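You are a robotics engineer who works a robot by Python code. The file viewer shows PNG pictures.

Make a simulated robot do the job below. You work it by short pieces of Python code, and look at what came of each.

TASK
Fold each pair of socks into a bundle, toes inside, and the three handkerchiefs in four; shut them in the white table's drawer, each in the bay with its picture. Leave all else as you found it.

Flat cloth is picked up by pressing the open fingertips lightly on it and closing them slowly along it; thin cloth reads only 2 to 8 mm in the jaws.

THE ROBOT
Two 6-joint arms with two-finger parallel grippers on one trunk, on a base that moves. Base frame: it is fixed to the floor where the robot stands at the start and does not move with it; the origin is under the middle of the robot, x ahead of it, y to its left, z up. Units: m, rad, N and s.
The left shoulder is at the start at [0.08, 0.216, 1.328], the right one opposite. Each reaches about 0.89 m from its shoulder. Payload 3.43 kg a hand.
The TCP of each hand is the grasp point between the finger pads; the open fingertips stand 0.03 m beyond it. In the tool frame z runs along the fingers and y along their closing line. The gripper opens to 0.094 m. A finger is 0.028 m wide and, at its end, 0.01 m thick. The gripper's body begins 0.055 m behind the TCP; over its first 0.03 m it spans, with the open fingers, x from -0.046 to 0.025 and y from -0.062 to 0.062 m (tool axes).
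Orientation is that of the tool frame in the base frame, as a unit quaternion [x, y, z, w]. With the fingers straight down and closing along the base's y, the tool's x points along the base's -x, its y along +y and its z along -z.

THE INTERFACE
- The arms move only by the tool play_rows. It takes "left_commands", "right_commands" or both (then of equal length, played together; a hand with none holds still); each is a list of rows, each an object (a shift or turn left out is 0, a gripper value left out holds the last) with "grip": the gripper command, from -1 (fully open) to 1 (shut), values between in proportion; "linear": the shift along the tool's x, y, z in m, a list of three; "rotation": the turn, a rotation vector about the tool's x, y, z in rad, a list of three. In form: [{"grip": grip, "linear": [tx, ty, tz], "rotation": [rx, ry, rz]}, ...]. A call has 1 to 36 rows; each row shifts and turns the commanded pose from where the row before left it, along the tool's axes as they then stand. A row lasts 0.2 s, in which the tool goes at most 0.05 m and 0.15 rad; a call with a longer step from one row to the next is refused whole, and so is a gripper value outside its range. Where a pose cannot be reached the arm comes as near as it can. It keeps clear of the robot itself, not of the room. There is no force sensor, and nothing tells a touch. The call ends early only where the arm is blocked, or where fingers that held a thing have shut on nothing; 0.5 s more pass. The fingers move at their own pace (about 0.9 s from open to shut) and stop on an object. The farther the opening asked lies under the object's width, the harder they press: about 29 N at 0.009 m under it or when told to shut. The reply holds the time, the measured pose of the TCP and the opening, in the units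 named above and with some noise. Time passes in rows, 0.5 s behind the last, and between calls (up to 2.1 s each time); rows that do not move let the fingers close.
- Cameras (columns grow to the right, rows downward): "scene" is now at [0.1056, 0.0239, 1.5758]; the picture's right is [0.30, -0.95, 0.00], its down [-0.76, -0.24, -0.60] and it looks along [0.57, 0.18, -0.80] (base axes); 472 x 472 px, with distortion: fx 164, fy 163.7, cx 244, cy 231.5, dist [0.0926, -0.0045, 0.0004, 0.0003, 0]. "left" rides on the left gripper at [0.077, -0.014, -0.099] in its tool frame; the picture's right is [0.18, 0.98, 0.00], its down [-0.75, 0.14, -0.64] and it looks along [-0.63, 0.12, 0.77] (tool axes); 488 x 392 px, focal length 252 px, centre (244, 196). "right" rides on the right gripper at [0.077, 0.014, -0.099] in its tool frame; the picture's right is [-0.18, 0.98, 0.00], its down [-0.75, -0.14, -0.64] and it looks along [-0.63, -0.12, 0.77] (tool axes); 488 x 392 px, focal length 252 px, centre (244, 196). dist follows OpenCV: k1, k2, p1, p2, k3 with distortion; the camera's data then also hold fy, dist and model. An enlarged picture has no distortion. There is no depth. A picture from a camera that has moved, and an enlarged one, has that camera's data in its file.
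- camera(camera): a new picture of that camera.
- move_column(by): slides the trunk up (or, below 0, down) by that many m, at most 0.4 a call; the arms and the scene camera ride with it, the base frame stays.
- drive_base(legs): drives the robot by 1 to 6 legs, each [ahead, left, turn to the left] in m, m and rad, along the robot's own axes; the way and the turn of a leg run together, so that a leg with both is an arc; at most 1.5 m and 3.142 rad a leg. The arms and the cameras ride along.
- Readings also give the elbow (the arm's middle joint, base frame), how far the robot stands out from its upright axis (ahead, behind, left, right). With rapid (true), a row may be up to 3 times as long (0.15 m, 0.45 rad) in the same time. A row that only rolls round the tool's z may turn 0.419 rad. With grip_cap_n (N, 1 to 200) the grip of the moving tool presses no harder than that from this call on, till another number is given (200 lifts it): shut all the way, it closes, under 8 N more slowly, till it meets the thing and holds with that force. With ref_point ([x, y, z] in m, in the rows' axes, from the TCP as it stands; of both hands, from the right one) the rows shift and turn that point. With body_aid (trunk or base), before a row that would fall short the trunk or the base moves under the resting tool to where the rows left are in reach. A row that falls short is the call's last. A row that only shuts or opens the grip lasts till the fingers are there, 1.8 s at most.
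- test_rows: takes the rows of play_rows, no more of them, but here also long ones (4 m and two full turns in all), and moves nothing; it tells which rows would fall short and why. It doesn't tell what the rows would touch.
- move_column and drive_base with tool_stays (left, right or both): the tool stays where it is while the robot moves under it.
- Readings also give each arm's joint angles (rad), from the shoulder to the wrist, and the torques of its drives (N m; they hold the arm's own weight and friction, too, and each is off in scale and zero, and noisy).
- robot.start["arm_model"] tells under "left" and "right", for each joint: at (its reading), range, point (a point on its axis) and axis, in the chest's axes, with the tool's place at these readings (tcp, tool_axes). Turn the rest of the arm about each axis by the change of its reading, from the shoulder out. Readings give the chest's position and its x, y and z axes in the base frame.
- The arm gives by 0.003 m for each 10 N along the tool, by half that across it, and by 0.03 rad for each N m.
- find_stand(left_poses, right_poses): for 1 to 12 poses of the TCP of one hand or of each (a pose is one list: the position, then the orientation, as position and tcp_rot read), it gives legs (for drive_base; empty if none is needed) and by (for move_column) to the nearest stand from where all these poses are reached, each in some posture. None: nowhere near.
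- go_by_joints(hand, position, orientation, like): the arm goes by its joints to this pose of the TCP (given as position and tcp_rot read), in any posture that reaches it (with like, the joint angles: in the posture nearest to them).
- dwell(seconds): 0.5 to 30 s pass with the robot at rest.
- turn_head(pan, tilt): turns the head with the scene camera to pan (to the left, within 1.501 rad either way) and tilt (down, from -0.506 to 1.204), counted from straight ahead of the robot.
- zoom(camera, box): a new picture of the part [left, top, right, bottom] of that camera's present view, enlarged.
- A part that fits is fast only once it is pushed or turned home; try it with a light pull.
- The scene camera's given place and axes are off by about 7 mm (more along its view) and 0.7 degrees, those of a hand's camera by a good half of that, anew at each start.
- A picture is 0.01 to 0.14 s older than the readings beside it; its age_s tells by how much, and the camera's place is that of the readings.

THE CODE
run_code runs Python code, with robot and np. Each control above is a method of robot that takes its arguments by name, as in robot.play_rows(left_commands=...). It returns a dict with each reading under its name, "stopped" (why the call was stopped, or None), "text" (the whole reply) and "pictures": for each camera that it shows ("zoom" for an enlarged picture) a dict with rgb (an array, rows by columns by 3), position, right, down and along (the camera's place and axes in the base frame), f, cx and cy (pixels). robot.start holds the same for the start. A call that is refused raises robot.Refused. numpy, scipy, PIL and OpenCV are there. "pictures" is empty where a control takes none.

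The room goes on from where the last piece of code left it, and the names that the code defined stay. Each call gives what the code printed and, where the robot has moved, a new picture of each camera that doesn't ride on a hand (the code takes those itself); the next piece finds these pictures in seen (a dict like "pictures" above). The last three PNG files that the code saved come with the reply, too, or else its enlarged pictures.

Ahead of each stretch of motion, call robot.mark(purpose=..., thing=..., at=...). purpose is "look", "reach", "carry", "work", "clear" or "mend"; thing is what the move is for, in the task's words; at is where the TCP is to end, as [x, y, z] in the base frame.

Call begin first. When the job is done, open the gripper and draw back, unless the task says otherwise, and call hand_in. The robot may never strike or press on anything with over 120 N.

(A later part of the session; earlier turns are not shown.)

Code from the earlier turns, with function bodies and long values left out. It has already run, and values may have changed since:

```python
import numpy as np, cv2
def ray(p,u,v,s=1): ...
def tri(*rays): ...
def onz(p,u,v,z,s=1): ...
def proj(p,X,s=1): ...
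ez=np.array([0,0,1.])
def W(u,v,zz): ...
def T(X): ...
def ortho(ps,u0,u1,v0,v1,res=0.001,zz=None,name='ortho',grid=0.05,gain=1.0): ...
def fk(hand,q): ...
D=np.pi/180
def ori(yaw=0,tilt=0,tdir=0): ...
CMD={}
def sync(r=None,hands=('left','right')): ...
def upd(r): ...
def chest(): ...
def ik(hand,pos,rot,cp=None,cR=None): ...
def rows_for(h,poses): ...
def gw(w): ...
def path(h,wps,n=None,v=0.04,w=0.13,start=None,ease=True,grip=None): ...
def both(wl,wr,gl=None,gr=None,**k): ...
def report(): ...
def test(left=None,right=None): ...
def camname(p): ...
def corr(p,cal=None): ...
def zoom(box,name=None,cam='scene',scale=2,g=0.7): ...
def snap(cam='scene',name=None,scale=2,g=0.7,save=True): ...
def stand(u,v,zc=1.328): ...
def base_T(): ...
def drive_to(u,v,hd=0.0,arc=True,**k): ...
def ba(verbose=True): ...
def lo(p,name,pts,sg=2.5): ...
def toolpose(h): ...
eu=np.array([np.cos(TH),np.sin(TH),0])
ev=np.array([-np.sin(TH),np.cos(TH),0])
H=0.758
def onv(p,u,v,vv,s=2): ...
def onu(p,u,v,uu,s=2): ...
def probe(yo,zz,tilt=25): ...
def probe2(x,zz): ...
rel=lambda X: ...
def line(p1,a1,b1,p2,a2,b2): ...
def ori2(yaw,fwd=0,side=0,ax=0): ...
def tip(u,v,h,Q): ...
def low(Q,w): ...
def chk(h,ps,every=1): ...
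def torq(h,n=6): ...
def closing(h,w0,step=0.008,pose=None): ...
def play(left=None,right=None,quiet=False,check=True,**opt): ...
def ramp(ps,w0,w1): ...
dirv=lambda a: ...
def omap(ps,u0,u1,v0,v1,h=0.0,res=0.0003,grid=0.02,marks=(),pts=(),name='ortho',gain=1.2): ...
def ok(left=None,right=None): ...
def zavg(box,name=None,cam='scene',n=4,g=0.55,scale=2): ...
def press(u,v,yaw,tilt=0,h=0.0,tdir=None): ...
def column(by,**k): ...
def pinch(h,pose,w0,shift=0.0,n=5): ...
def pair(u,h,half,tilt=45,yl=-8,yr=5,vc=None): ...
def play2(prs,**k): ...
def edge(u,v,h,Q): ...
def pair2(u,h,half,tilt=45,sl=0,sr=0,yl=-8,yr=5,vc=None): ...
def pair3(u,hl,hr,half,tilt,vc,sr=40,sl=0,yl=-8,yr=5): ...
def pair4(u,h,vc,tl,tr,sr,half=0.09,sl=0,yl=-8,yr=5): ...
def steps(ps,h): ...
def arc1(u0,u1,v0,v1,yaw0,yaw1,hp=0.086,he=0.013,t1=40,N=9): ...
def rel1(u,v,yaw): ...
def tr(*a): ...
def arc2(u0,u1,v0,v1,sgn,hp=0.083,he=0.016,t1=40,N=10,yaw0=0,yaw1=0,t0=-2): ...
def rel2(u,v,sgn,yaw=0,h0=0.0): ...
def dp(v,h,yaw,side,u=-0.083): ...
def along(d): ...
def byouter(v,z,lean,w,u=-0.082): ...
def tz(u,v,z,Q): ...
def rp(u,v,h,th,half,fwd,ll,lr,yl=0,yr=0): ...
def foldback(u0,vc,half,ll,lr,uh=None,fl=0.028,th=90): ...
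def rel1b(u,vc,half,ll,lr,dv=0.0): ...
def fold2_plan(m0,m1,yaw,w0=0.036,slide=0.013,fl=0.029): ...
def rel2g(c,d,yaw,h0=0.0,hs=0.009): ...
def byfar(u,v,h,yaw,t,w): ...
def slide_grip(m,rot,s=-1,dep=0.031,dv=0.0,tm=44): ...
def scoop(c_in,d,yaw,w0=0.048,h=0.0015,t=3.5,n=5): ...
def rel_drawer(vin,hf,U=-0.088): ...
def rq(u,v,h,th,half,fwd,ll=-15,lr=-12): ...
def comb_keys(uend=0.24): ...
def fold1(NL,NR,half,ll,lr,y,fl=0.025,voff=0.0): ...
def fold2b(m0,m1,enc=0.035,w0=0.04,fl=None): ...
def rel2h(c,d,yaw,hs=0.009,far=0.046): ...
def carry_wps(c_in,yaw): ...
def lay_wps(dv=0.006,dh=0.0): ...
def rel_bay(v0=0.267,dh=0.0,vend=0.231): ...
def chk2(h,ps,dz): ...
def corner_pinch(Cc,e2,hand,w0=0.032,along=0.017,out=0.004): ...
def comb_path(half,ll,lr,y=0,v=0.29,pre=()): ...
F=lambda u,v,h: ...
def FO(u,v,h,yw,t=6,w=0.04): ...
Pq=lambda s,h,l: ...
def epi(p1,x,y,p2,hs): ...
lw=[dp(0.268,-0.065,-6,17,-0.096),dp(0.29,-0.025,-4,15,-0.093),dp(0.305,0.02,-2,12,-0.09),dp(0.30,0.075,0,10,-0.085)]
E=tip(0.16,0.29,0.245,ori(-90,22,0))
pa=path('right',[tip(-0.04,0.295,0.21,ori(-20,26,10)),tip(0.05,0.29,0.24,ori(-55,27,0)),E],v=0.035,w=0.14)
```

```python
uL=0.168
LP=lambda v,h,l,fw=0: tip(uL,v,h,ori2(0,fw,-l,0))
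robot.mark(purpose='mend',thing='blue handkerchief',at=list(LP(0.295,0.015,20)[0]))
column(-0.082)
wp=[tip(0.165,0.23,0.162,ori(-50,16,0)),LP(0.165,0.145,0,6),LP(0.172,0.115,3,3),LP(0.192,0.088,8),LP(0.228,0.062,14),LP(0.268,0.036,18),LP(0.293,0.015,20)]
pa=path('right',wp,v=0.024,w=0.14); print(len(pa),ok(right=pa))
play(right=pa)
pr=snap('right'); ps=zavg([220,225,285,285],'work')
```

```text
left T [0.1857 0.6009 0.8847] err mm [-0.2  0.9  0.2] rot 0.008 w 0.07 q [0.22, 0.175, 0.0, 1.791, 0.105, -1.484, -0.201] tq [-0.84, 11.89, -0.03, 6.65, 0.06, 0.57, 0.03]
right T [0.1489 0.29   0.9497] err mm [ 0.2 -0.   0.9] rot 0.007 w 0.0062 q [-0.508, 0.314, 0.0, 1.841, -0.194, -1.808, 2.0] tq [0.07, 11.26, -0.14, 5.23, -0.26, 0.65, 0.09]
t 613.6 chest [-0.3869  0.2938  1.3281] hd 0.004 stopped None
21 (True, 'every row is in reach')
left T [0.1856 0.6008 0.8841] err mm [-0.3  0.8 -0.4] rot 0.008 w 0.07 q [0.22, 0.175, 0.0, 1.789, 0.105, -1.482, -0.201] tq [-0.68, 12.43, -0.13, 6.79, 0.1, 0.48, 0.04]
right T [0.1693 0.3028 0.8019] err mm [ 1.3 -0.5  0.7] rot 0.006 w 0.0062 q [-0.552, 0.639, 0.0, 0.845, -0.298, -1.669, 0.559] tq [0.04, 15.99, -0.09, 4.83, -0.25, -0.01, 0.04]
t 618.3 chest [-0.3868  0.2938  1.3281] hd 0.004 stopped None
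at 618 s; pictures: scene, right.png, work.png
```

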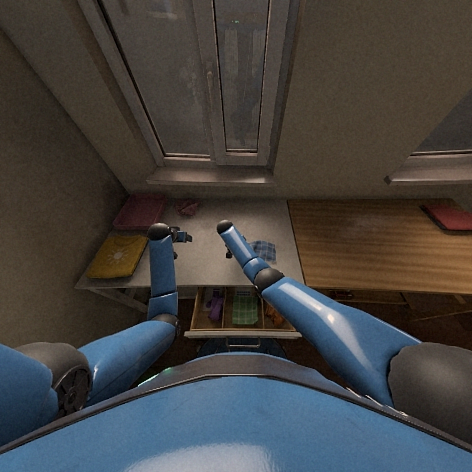

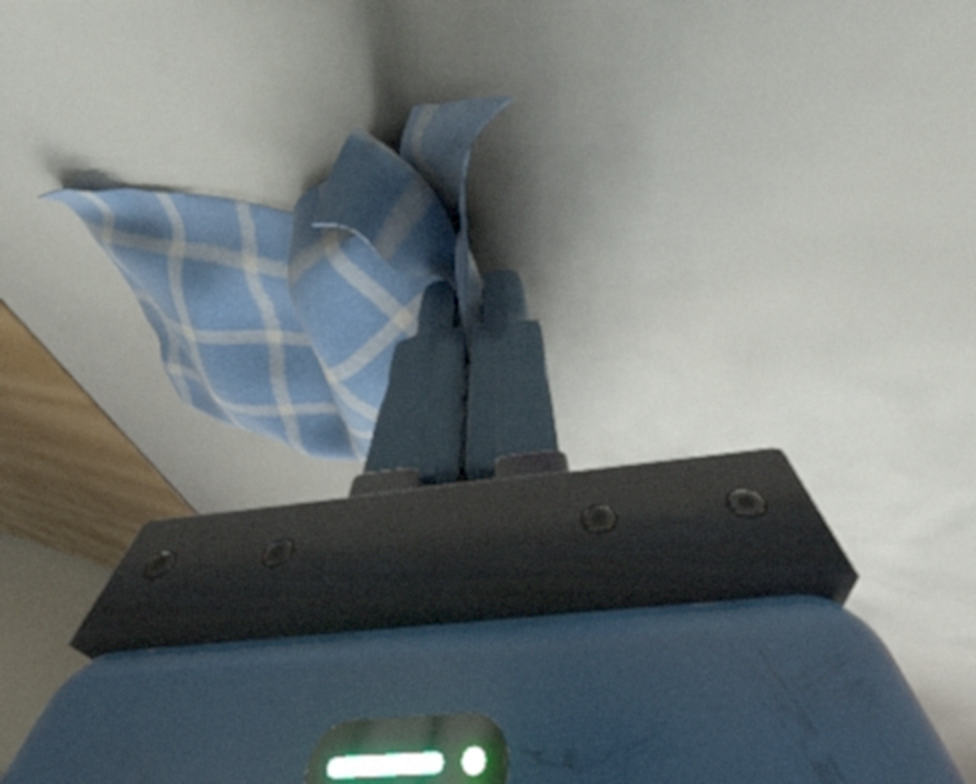

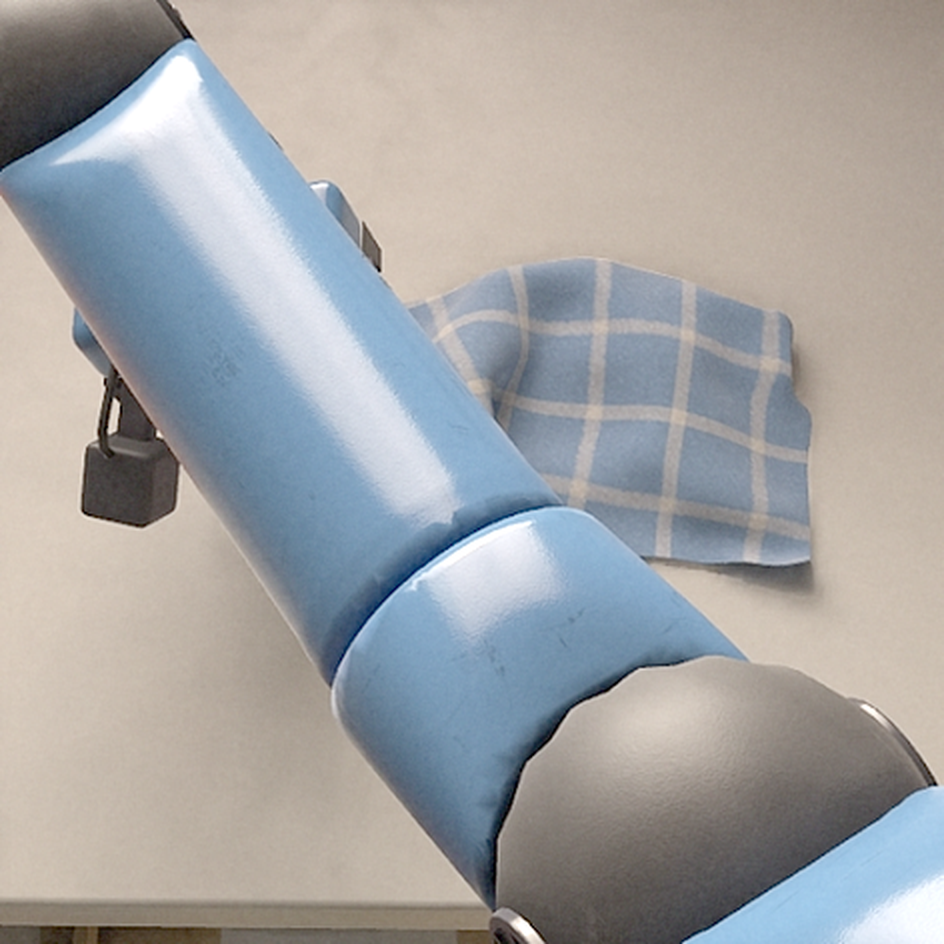

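```python
zr=zavg([10,30,280,245],'zr','right',n=3,g=0.8)
pz=zavg([246,232,280,266],'zb',n=6,g=0.8)
f=omap([pr],0.08,0.28,0.08,0.36,0.002)
```

```text
at 618 s; pictures: zr.png, zb.png, ortho.png
```

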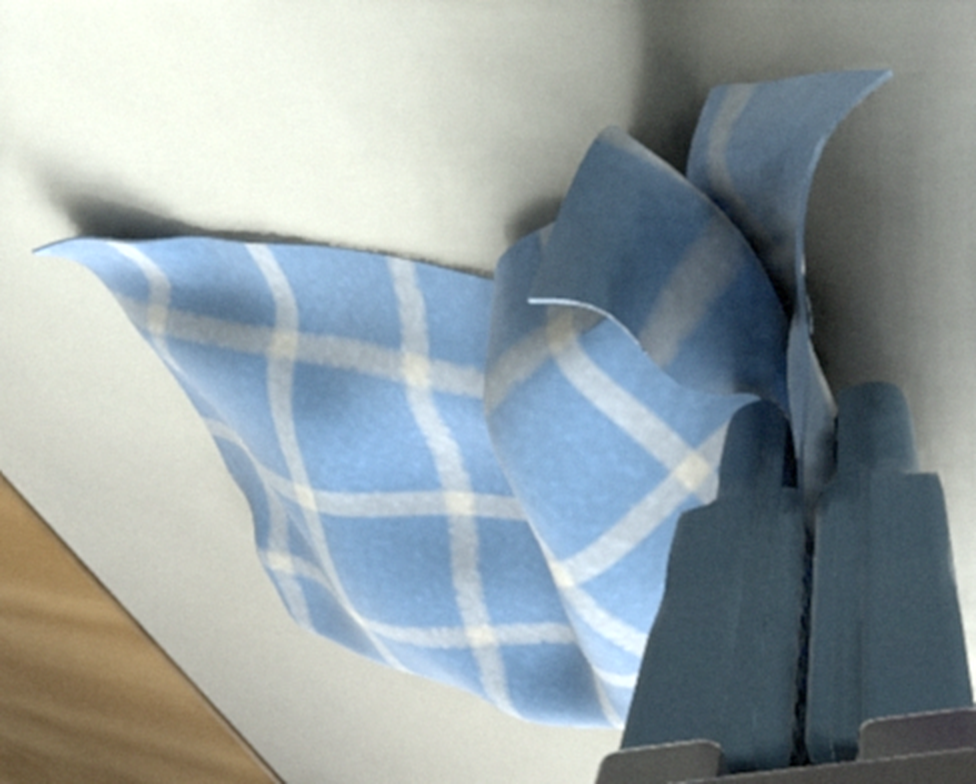

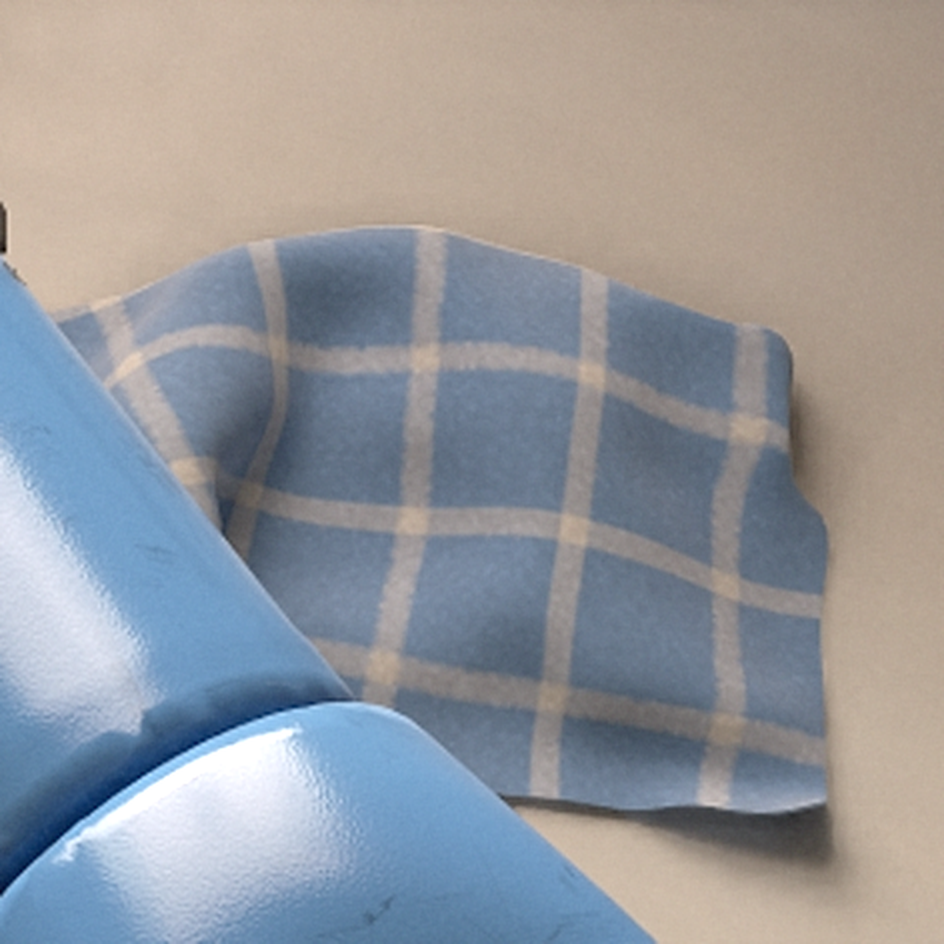

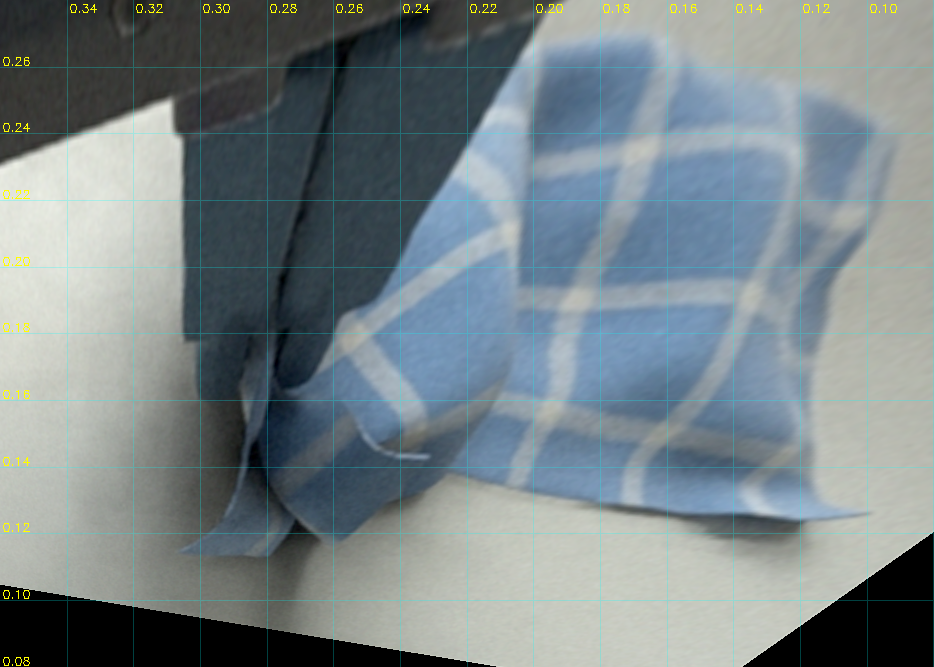

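```python
LP2=lambda u,v,h,l: tip(u,v,h,ori(0,l,-90))
pa=path('right',[LP2(0.16,0.33,0.018,12),LP2(0.15,0.365,0.014,7)],v=0.02)
pa+=[[*LP2(0.15,0.365,0.014,6),gw(0.036)],[*LP2(0.15,0.365,0.013,4),None],[*LP2(0.15,0.366,0.011,2),None],[*LP2(0.15,0.378,0.010,0),None],[*LP2(0.15,0.395,0.010,0),None],[*LP2(0.15,0.408,0.012,0),None],[*LP2(0.15,0.41,0.03,0),None],[*LP2(0.15,0.40,0.055,0),None]]
Rh=tip(0.125,0.13,0.06,ori(88,6,0))
pb_=path('right',[tip(0.14,0.33,0.07,ori(18,4,0)),Rh],start=pa[-1][:2],v=0.04,w=0.145); pb_[2][2]=gw(0.032)
Lh=tip(0.13,0.47,0.07,ori(88,8,0))
pl_=path('left',[Lh],n=len(pb_),grip=gw(0.032))
pl_=[[*CMD['left'],None]]*len(pa)+pl_
robot.mark(purpose='mend',thing='blue handkerchief',at=list(Rh[0]))
print(steps(pl_,'left'),steps(pa+pb_,'right'),ok(pl_,pa+pb_))
play(pl_,pa+pb_)
pl=snap('left'); pr=snap('right'); ps=zavg([215,225,285,290],'work')
```

```text
(np.float64(0.013245340015205971), 0.14246389635390297) (np.float64(0.03275342741556225), 0.14035689597655227) (True, 'every row is in reach')
left T [0.1261 0.4698 0.8571] err mm [ 0.3 -0.2 -0.6] rot 0.009 w 0.032 q [-0.105, 0.173, 0.0, 1.777, -0.021, -1.812, 1.639] tq [-0.82, 11.77, -0.15, 6.7, -0.03, 0.06, 0.02]
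right T [0.1229 0.129  0.8488] err mm [ 1. -1.  1.] rot 0.009 w 0.0322 q [-0.12, 0.171, 0.0, 1.754, -0.016, -1.812, -1.419] tq [-0.49, 9.58, 0.16, 5.49, -0.17, 0.2, 0.08]
t 623.8 chest [-0.3869  0.2938  1.3281] hd 0.004 stopped None
at 624 s; pictures: scene, left.png, right.png, work.png
```

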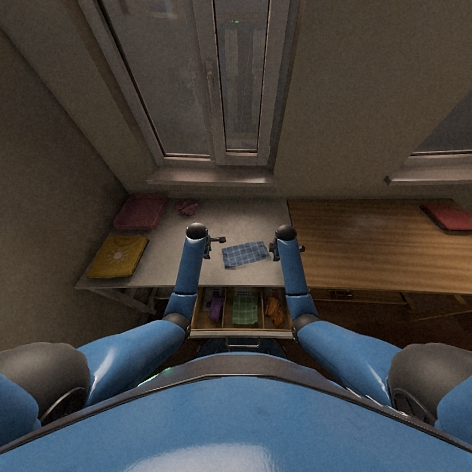

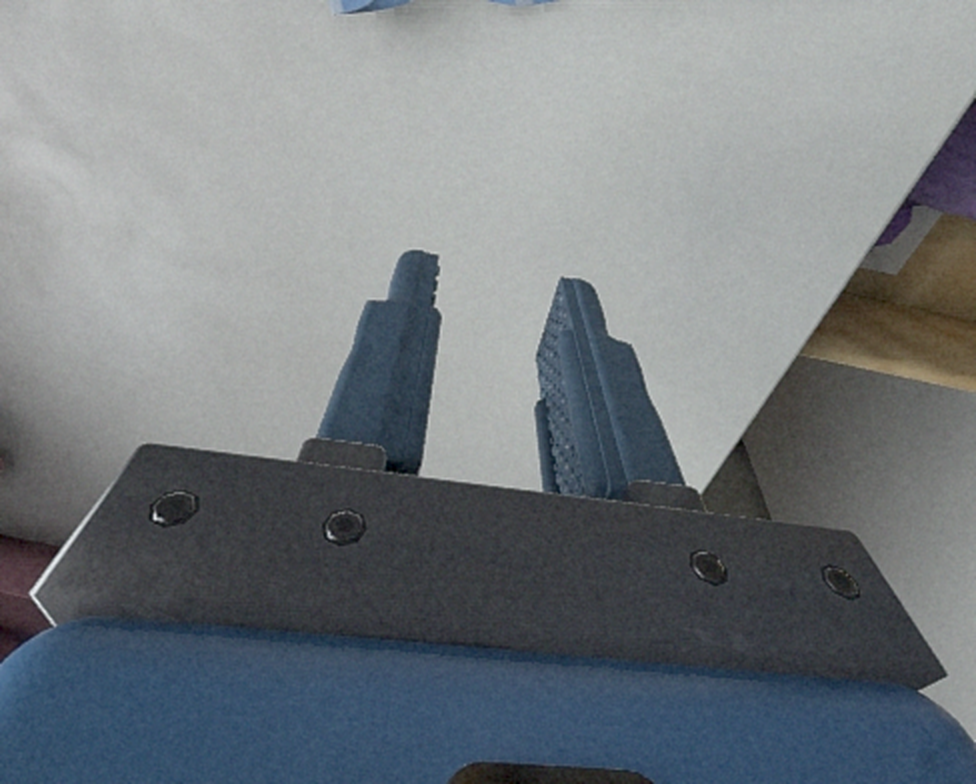

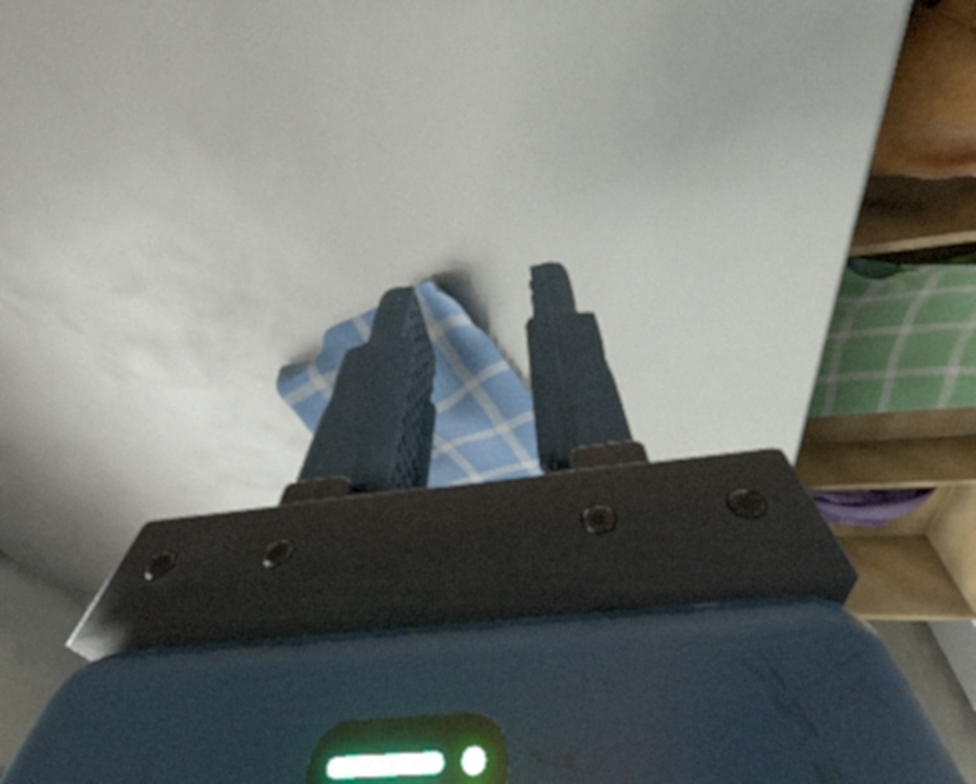

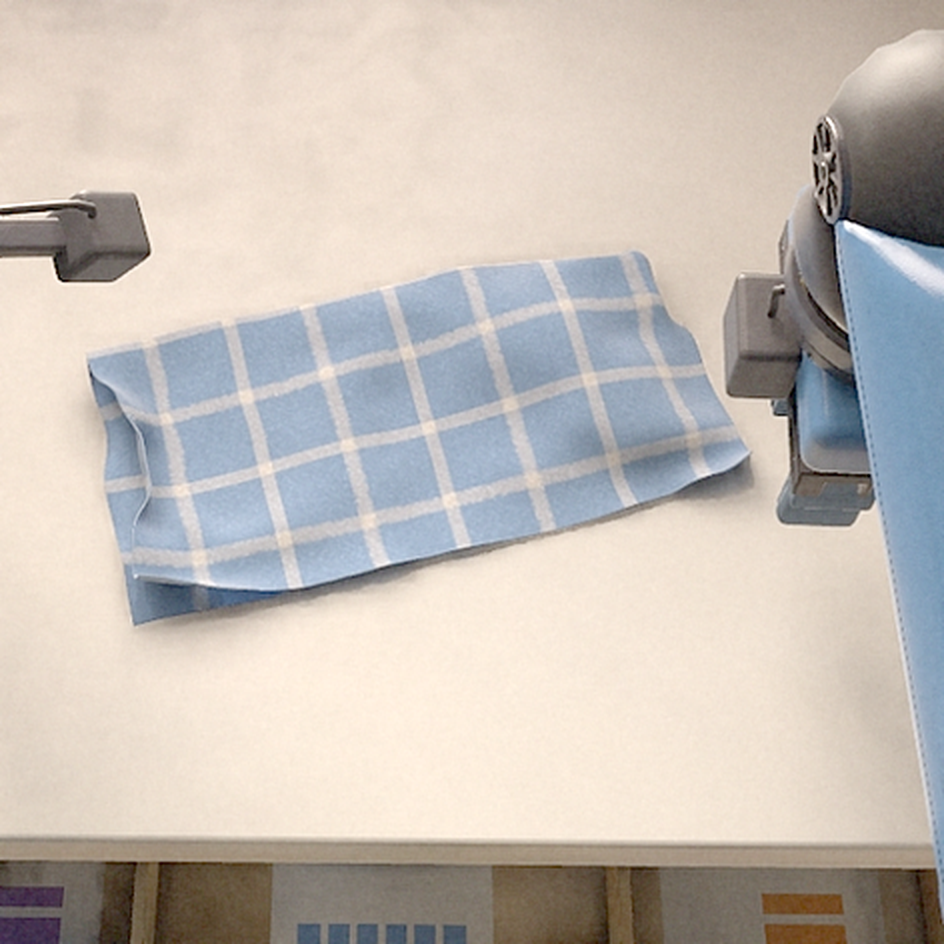

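```python
pa_=zavg([217,252,241,276],'za',n=5,g=0.8)
pb2=zavg([250,238,276,264],'zb',n=5,g=0.8)
f=omap([ps],0.05,0.27,0.12,0.42,0.003)
print('L2 corner',tr((pr,415,290),(ps,751,455)), 'L4 corner',T(onz(ps,133,625,H+0.003,2)))
for a in ((751,455),(634,502),(550,527),(465,547),(383,568),(297,587),(208,587),(137,576)): print(a,[T(onz(ps,*a,H+h,2))[:2].round(3) for h in (0.003,0.015)])
```

```text
L2 corner (array([0.158, 0.142, 0.768]), 0.0038) L4 corner [0.0805 0.3861 0.761 ]
(751, 455) [array([0.157, 0.14 ]), array([0.151, 0.142])]
(634, 502) [array([0.135, 0.189]), array([0.129, 0.19 ])]
(550, 527) [array([0.124, 0.223]), array([0.118, 0.224])]
(465, 547) [array([0.115, 0.257]), array([0.109, 0.258])]
(383, 568) [array([0.105, 0.29 ]), array([0.1 , 0.29])]
(297, 587) [array([0.097, 0.323]), array([0.092, 0.323])]
(208, 587) [array([0.097, 0.358]), array([0.091, 0.357])]
(137, 576) [array([0.101, 0.386]), array([0.095, 0.385])]
at 624 s; pictures: za.png, zb.png, ortho.png
```

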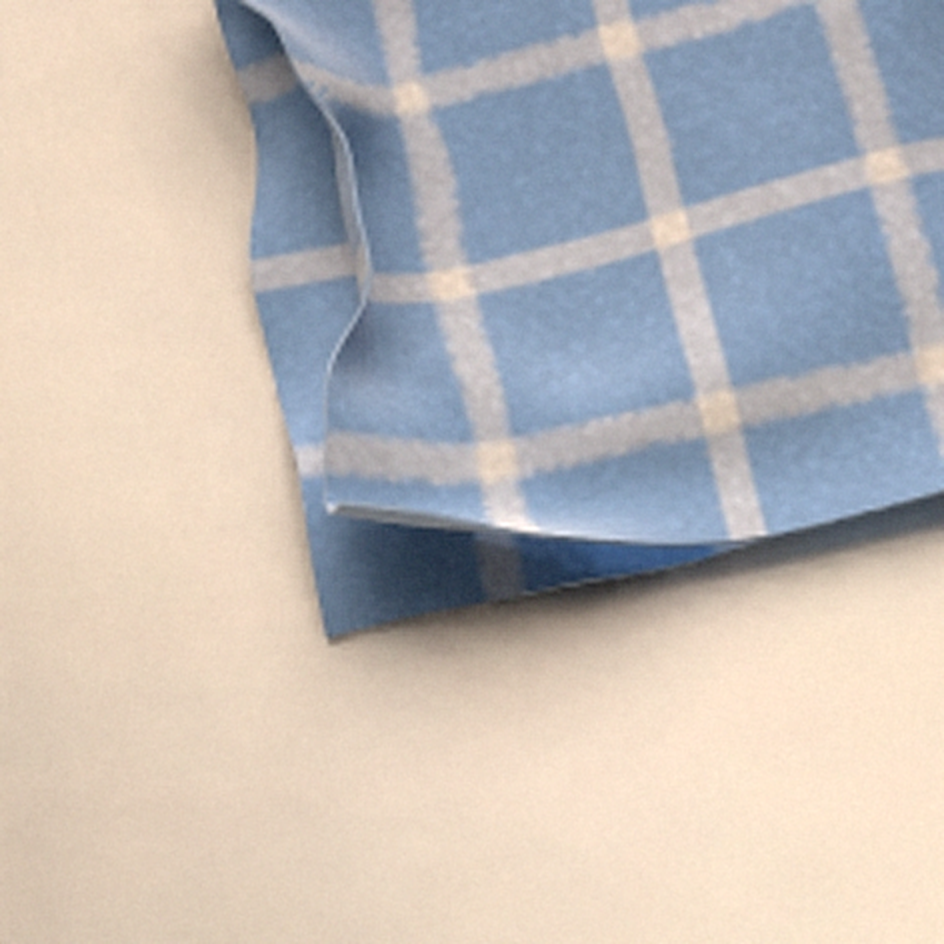

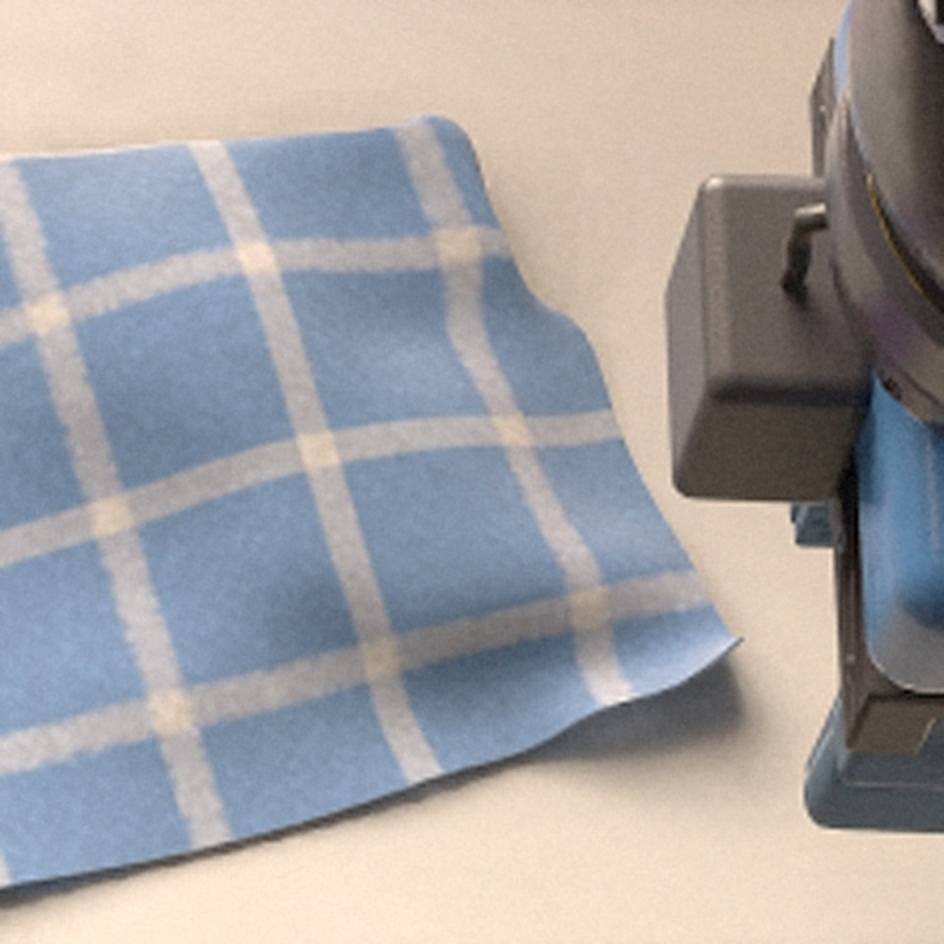

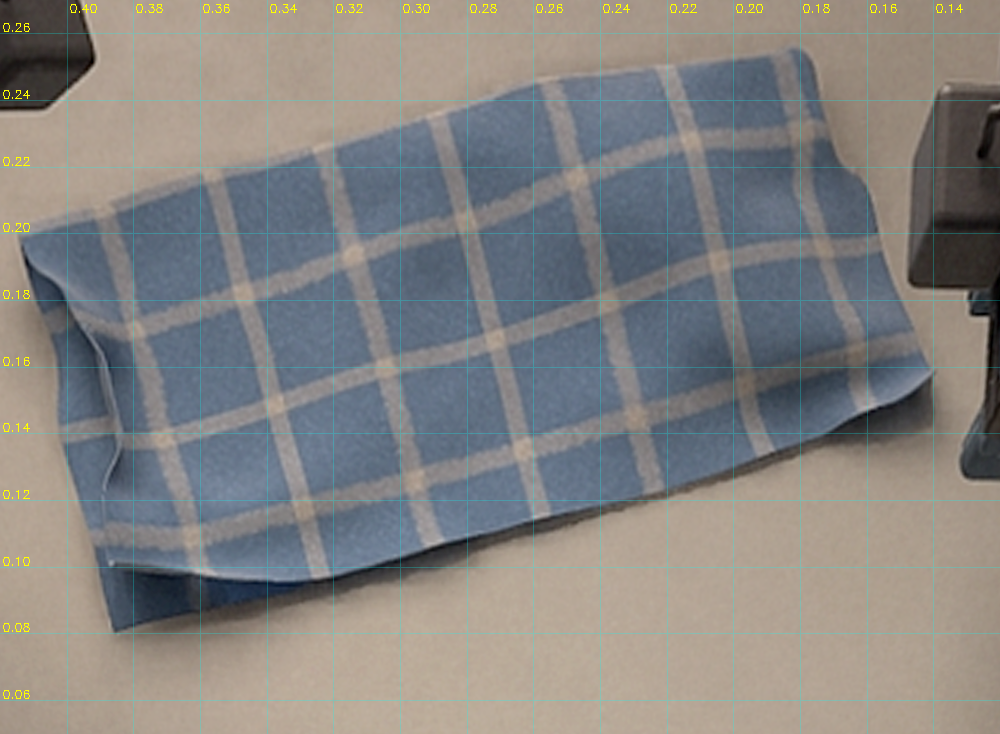

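```python
th=106; dn=np.array([np.cos(16*D),np.sin(16*D)])
cL=np.array([0.109,0.373]); cR=np.array([0.167,0.163])
robot.mark(purpose='mend',thing='blue handkerchief',at=list(tip(*(cR-dn*0.016),0.001,ori(th))[0]))
play2([[tip(*(cL-dn*0.016),0.036,ori(th,2,16)),tip(*(cR-dn*0.016),0.03,ori(th,2,16))]],v=0.03)
pl=snap('left'); pr=snap('right')
zl=zavg([150,30,340,190],'zl','left',n=2,g=0.8)
print('L3 stripe',[epi(pa_,*a,pl,(0.003,0.012,0.024)) for a in ((330,510),(515,528),(497,462),(510,598))])
```

```text
left T [0.0935 0.3678 0.8235] err mm [ 0.9 -0.5 -0.5] rot 0.006 w 0.032 q [-0.354, 0.188, 0.0, 1.655, -0.023, -1.815, 2.201] tq [-0.48, 11.88, -0.06, 6.81, 0.01, -0.01, 0.01]
right T [0.1516 0.1575 0.819 ] err mm [ 0.9 -0.8  1. ] rot 0.008 w 0.0322 q [-0.166, 0.286, 0.0, 1.504, 0.003, -1.749, -1.681] tq [-0.1, 11.73, -0.03, 5.24, 0.03, 0.28, 0.01]
t 625.2 chest [-0.3869  0.2937  1.3281] hd 0.004 stopped None
L3 stripe [[(0.003, [0.101, 0.387], (454, 297)), (0.012, [0.097, 0.386], (464, 313)), (0.024, [0.091, 0.384], (478, 335))], [(0.003, [0.098, 0.359], (497, 232)), (0.012, [0.094, 0.358], (510, 248)), (0.024, [0.088, 0.357], (528, 270))], [(0.003, [0.109, 0.362], (463, 226)), (0.012, [0.105, 0.361], (474, 241)), (0.024, [0.099, 0.36], (491, 264))], [(0.003, [0.087, 0.359], (527, 248)), (0.012, [0.083, 0.358], (540, 264)), (0.024, [0.077, 0.357], (559, 287))]]
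at 625 s; pictures: scene, left.png, right.png, zl.png
```

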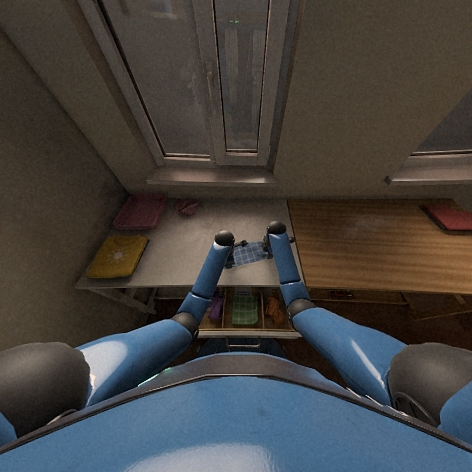

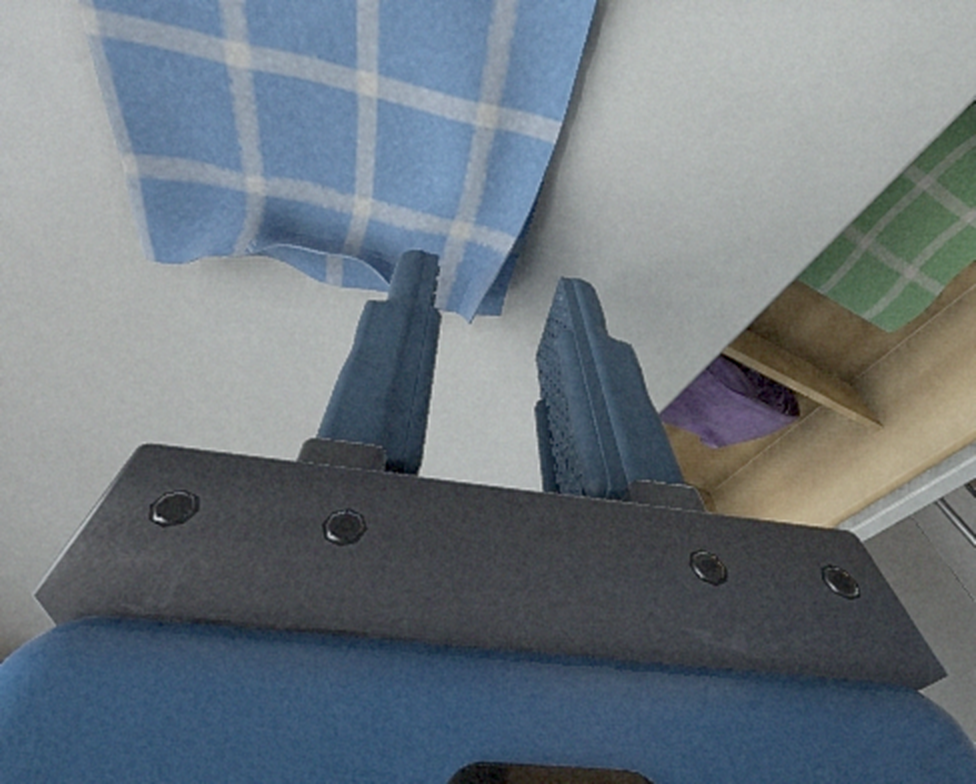

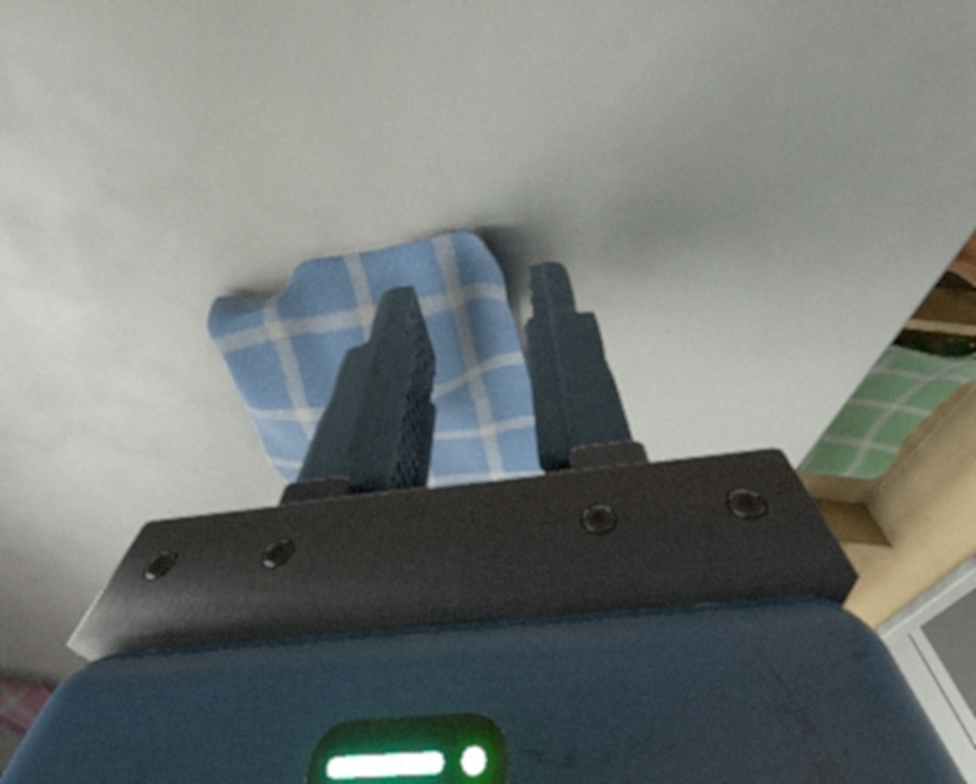

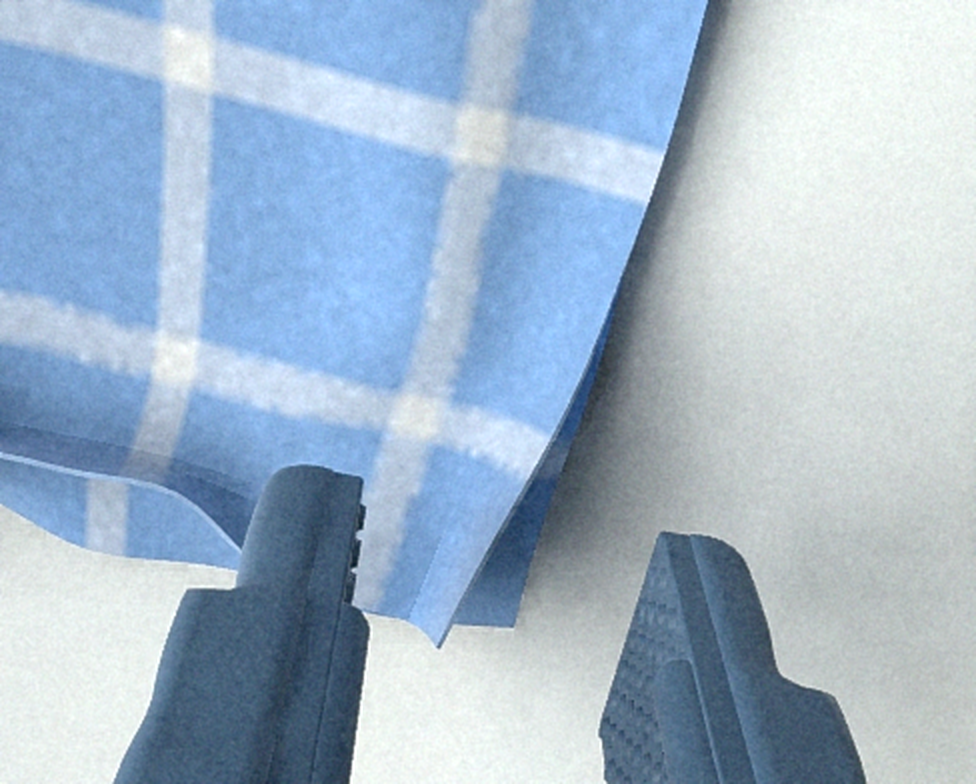

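```python
def scoop2(c_in,d,yaw,w0,hi,tf,n=4,wend=0.004):
    """inner pad's lower edge stays at c_in, height hi; tf(w): tilt in degrees (positive: outer finger lower)"""
    az=np.degrees(np.arctan2(d[1],d[0]))
    def P(w,dh=0.0):
        Q=ori(yaw,tf(w),az); y=Q.apply([0,1,0]); dd=d[0]*eu+d[1]*ev
        if y@dd<0: y=-y
        return (W(c_in[0],c_in[1],H+hi+dh)-y*w/2-0.03*Q.apply([0,0,1]),Q)
    ws=np.linspace(w0,0.016,n+1)[1:]
    rows=[[*P(w0),None],[*P(w0),gw(ws[0])]]
    for i in range(n): rows.append([*P(ws[i]),gw(ws[i+1]) if i+1<n else 1.0])
    rows+=[[*P(0.009),None],[*P(wend),None]]
    return [P(w0,0.016),P(w0,0.006)],rows,P
aL,rL,_=scoop2(np.array([0.113,0.3725]),dn,th,0.032,0.003,lambda w:-6,n=3)
aR,rR,_=scoop2(np.array([0.171,0.164]),dn,th,0.032,0.0025,lambda w:2,n=3)
pl_,pr_=both(aL,aR,v=0.016)
print(ok(pl_+rL,pr_+rR))
play(pl_+rL,pr_+rR)
S=rp(0.145,0.27,0.05,104,0.107,8,2,4)
play2([S],v=0.02)
pl=snap('left'); pr=snap('right'); ps=zavg([215,225,285,290],'work')
```

```text
(True, 'every row is in reach')
left T [0.1142 0.3721 0.7927] err mm [ 0.1 -0.7  1.7] rot 0.006 w 0.0016 q [-0.293, 0.3, 0.0, 1.398, 0.056, -1.784, 2.154] tq [-0.31, 12.16, -0.11, 4.98, -0.29, 0.22, 0.04]
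right T [0.1691 0.1624 0.7916] err mm [ 1.  -0.8  1.2] rot 0.012 w 0.0018 q [-0.173, 0.337, 0.0, 1.344, -0.003, -1.639, -1.674] tq [0.37, 11.84, 0.1, 5.52, -0.15, 0.23, 0.06]
t 628.2 chest [-0.3877  0.2936  1.3281] hd 0.004 stopped None
left T [0.1159 0.3723 0.8363] err mm [ 0.6  0.5 -1.4] rot 0.006 w 0.0016 q [-0.368, 0.208, 0.0, 1.662, -0.112, -1.775, 2.159] tq [-1.21, 12.67, -0.06, 6.95, -0.21, 0.21, 0.1]
right T [0.169  0.1624 0.8391] err mm [ 1.6 -0.7  1.5] rot 0.006 w 0.0018 q [-0.136, 0.288, 0.0, 1.559, 0.084, -1.709, -1.665] tq [-0.06, 12.03, 0.0, 5.19, -0.07, 0.33, -0.02]
t 629.5 chest [-0.3865  0.2937  1.328 ] hd 0.004 stopped None
at 629 s; pictures: scene, left.png, right.png, work.png
```

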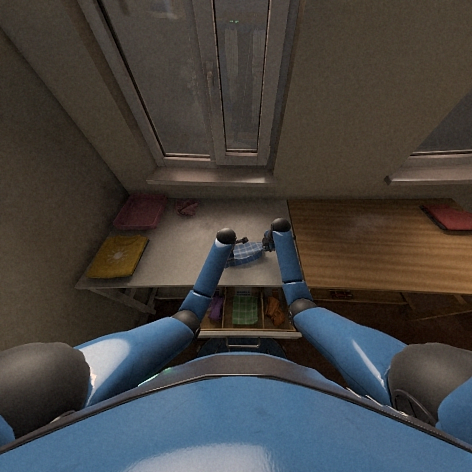

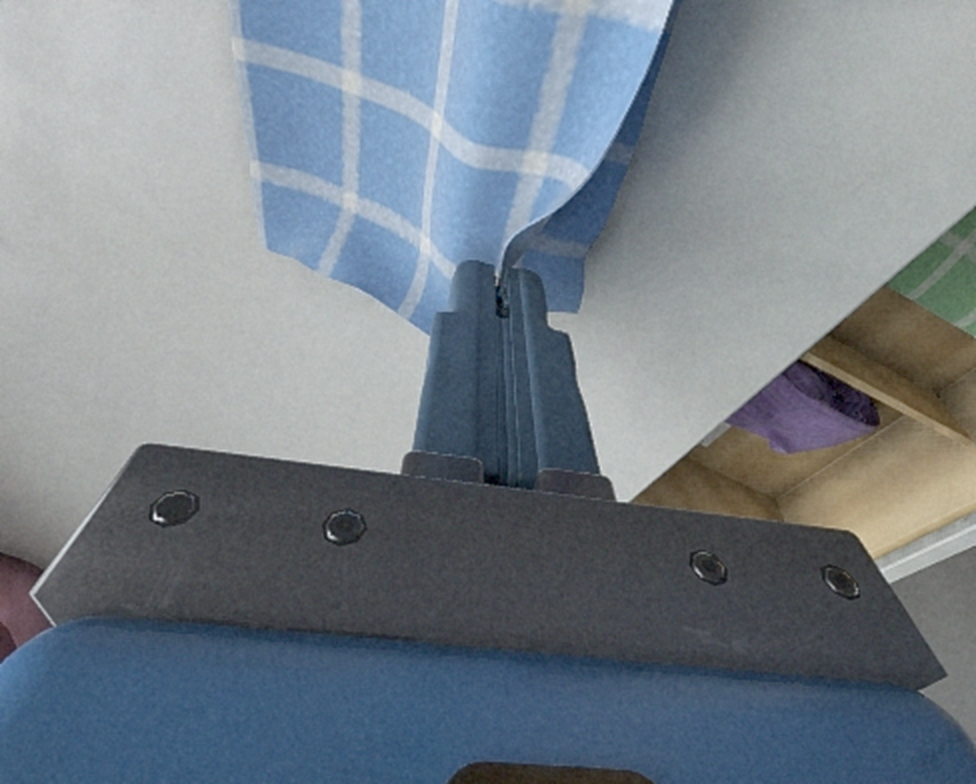

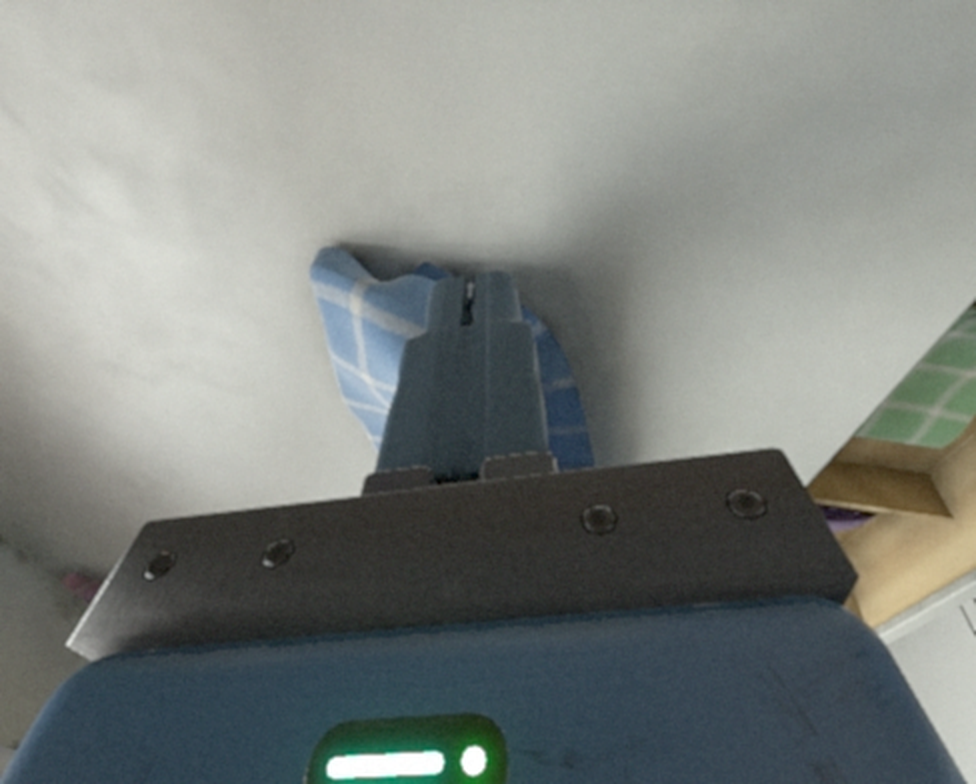

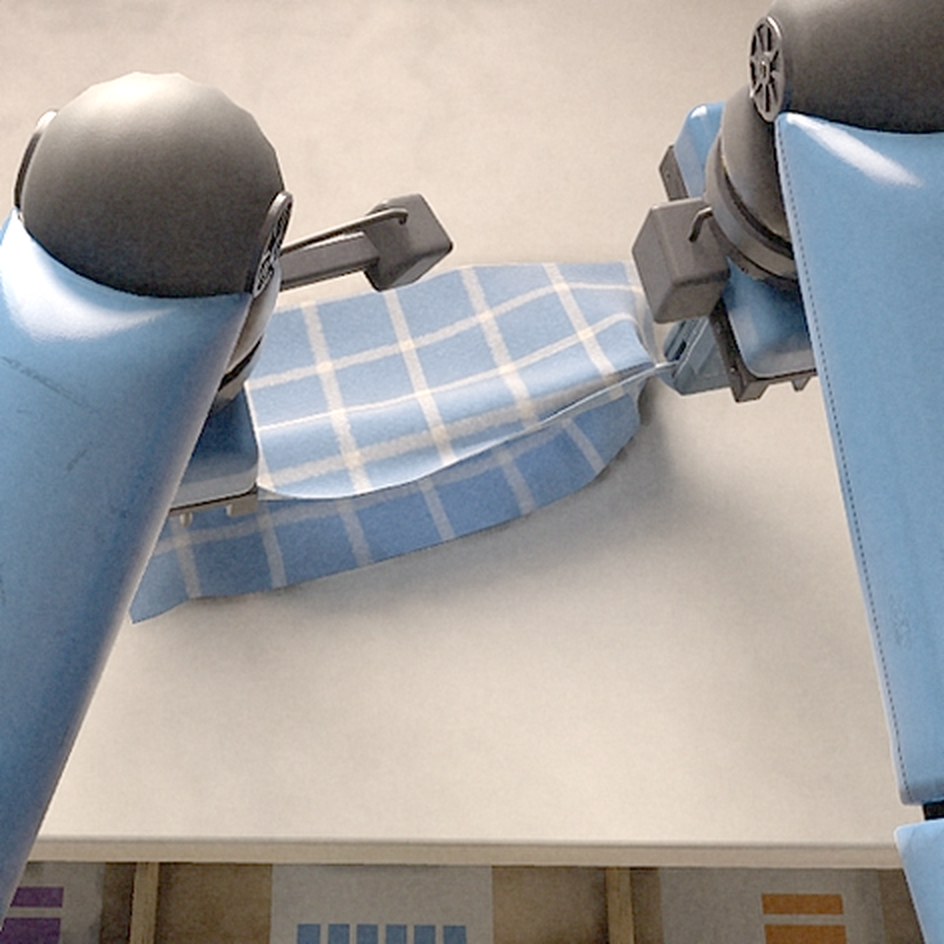

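```python
S1=rp(0.165,0.28,0.12,97,0.107,16,2,4); S2=rp(0.17,0.29,0.185,90,0.107,23,2,4)
robot.mark(purpose='mend',thing='blue handkerchief',at=list(S2[1][0]+0.082*ez))
play2([S1,S2],v=0.03)
column(0.082)
pl=snap('left'); pr=snap('right'); ps=zavg([200,195,290,285],'work',n=2)
```

```text
left T [0.158  0.3956 0.9695] err mm [-0.3 -0.4 -1.1] rot 0.005 w 0.0016 q [-0.309, 0.272, 0.0, 1.972, -0.159, -1.868, 1.813] tq [-1.13, 13.04, -0.09, 6.32, -0.23, 0.41, 0.06]
right T [0.1589 0.1802 0.9715] err mm [ 0.6 -0.7  1. ] rot 0.006 w 0.0018 q [-0.22, 0.25, 0.0, 2.011, -0.021, -1.85, -1.375] tq [-0.06, 10.55, 0.02, 5.03, -0.11, 0.63, 0.03]
t 631.7 chest [-0.3867  0.2937  1.3281] hd 0.004 stopped None
left T [0.1576 0.3954 1.0514] err mm [-0.7 -0.6 -1.2] rot 0.005 w 0.0016 q [-0.311, 0.272, 0.0, 1.972, -0.159, -1.868, 1.813] tq [-0.53, 13.64, -0.1, 6.36, -0.19, 0.36, 0.0]
right T [0.159  0.181  1.0534] err mm [0.7 0.1 0.9] rot 0.006 w 0.0018 q [-0.222, 0.251, 0.0, 2.009, -0.023, -1.848, -1.374] tq [-0.41, 9.76, -0.02, 5.28, -0.09, 0.6, 0.07]
t 633.3 chest [-0.3869  0.2937  1.4101] hd 0.004 stopped None
at 634 s; pictures: scene, left.png, right.png, work.png
```

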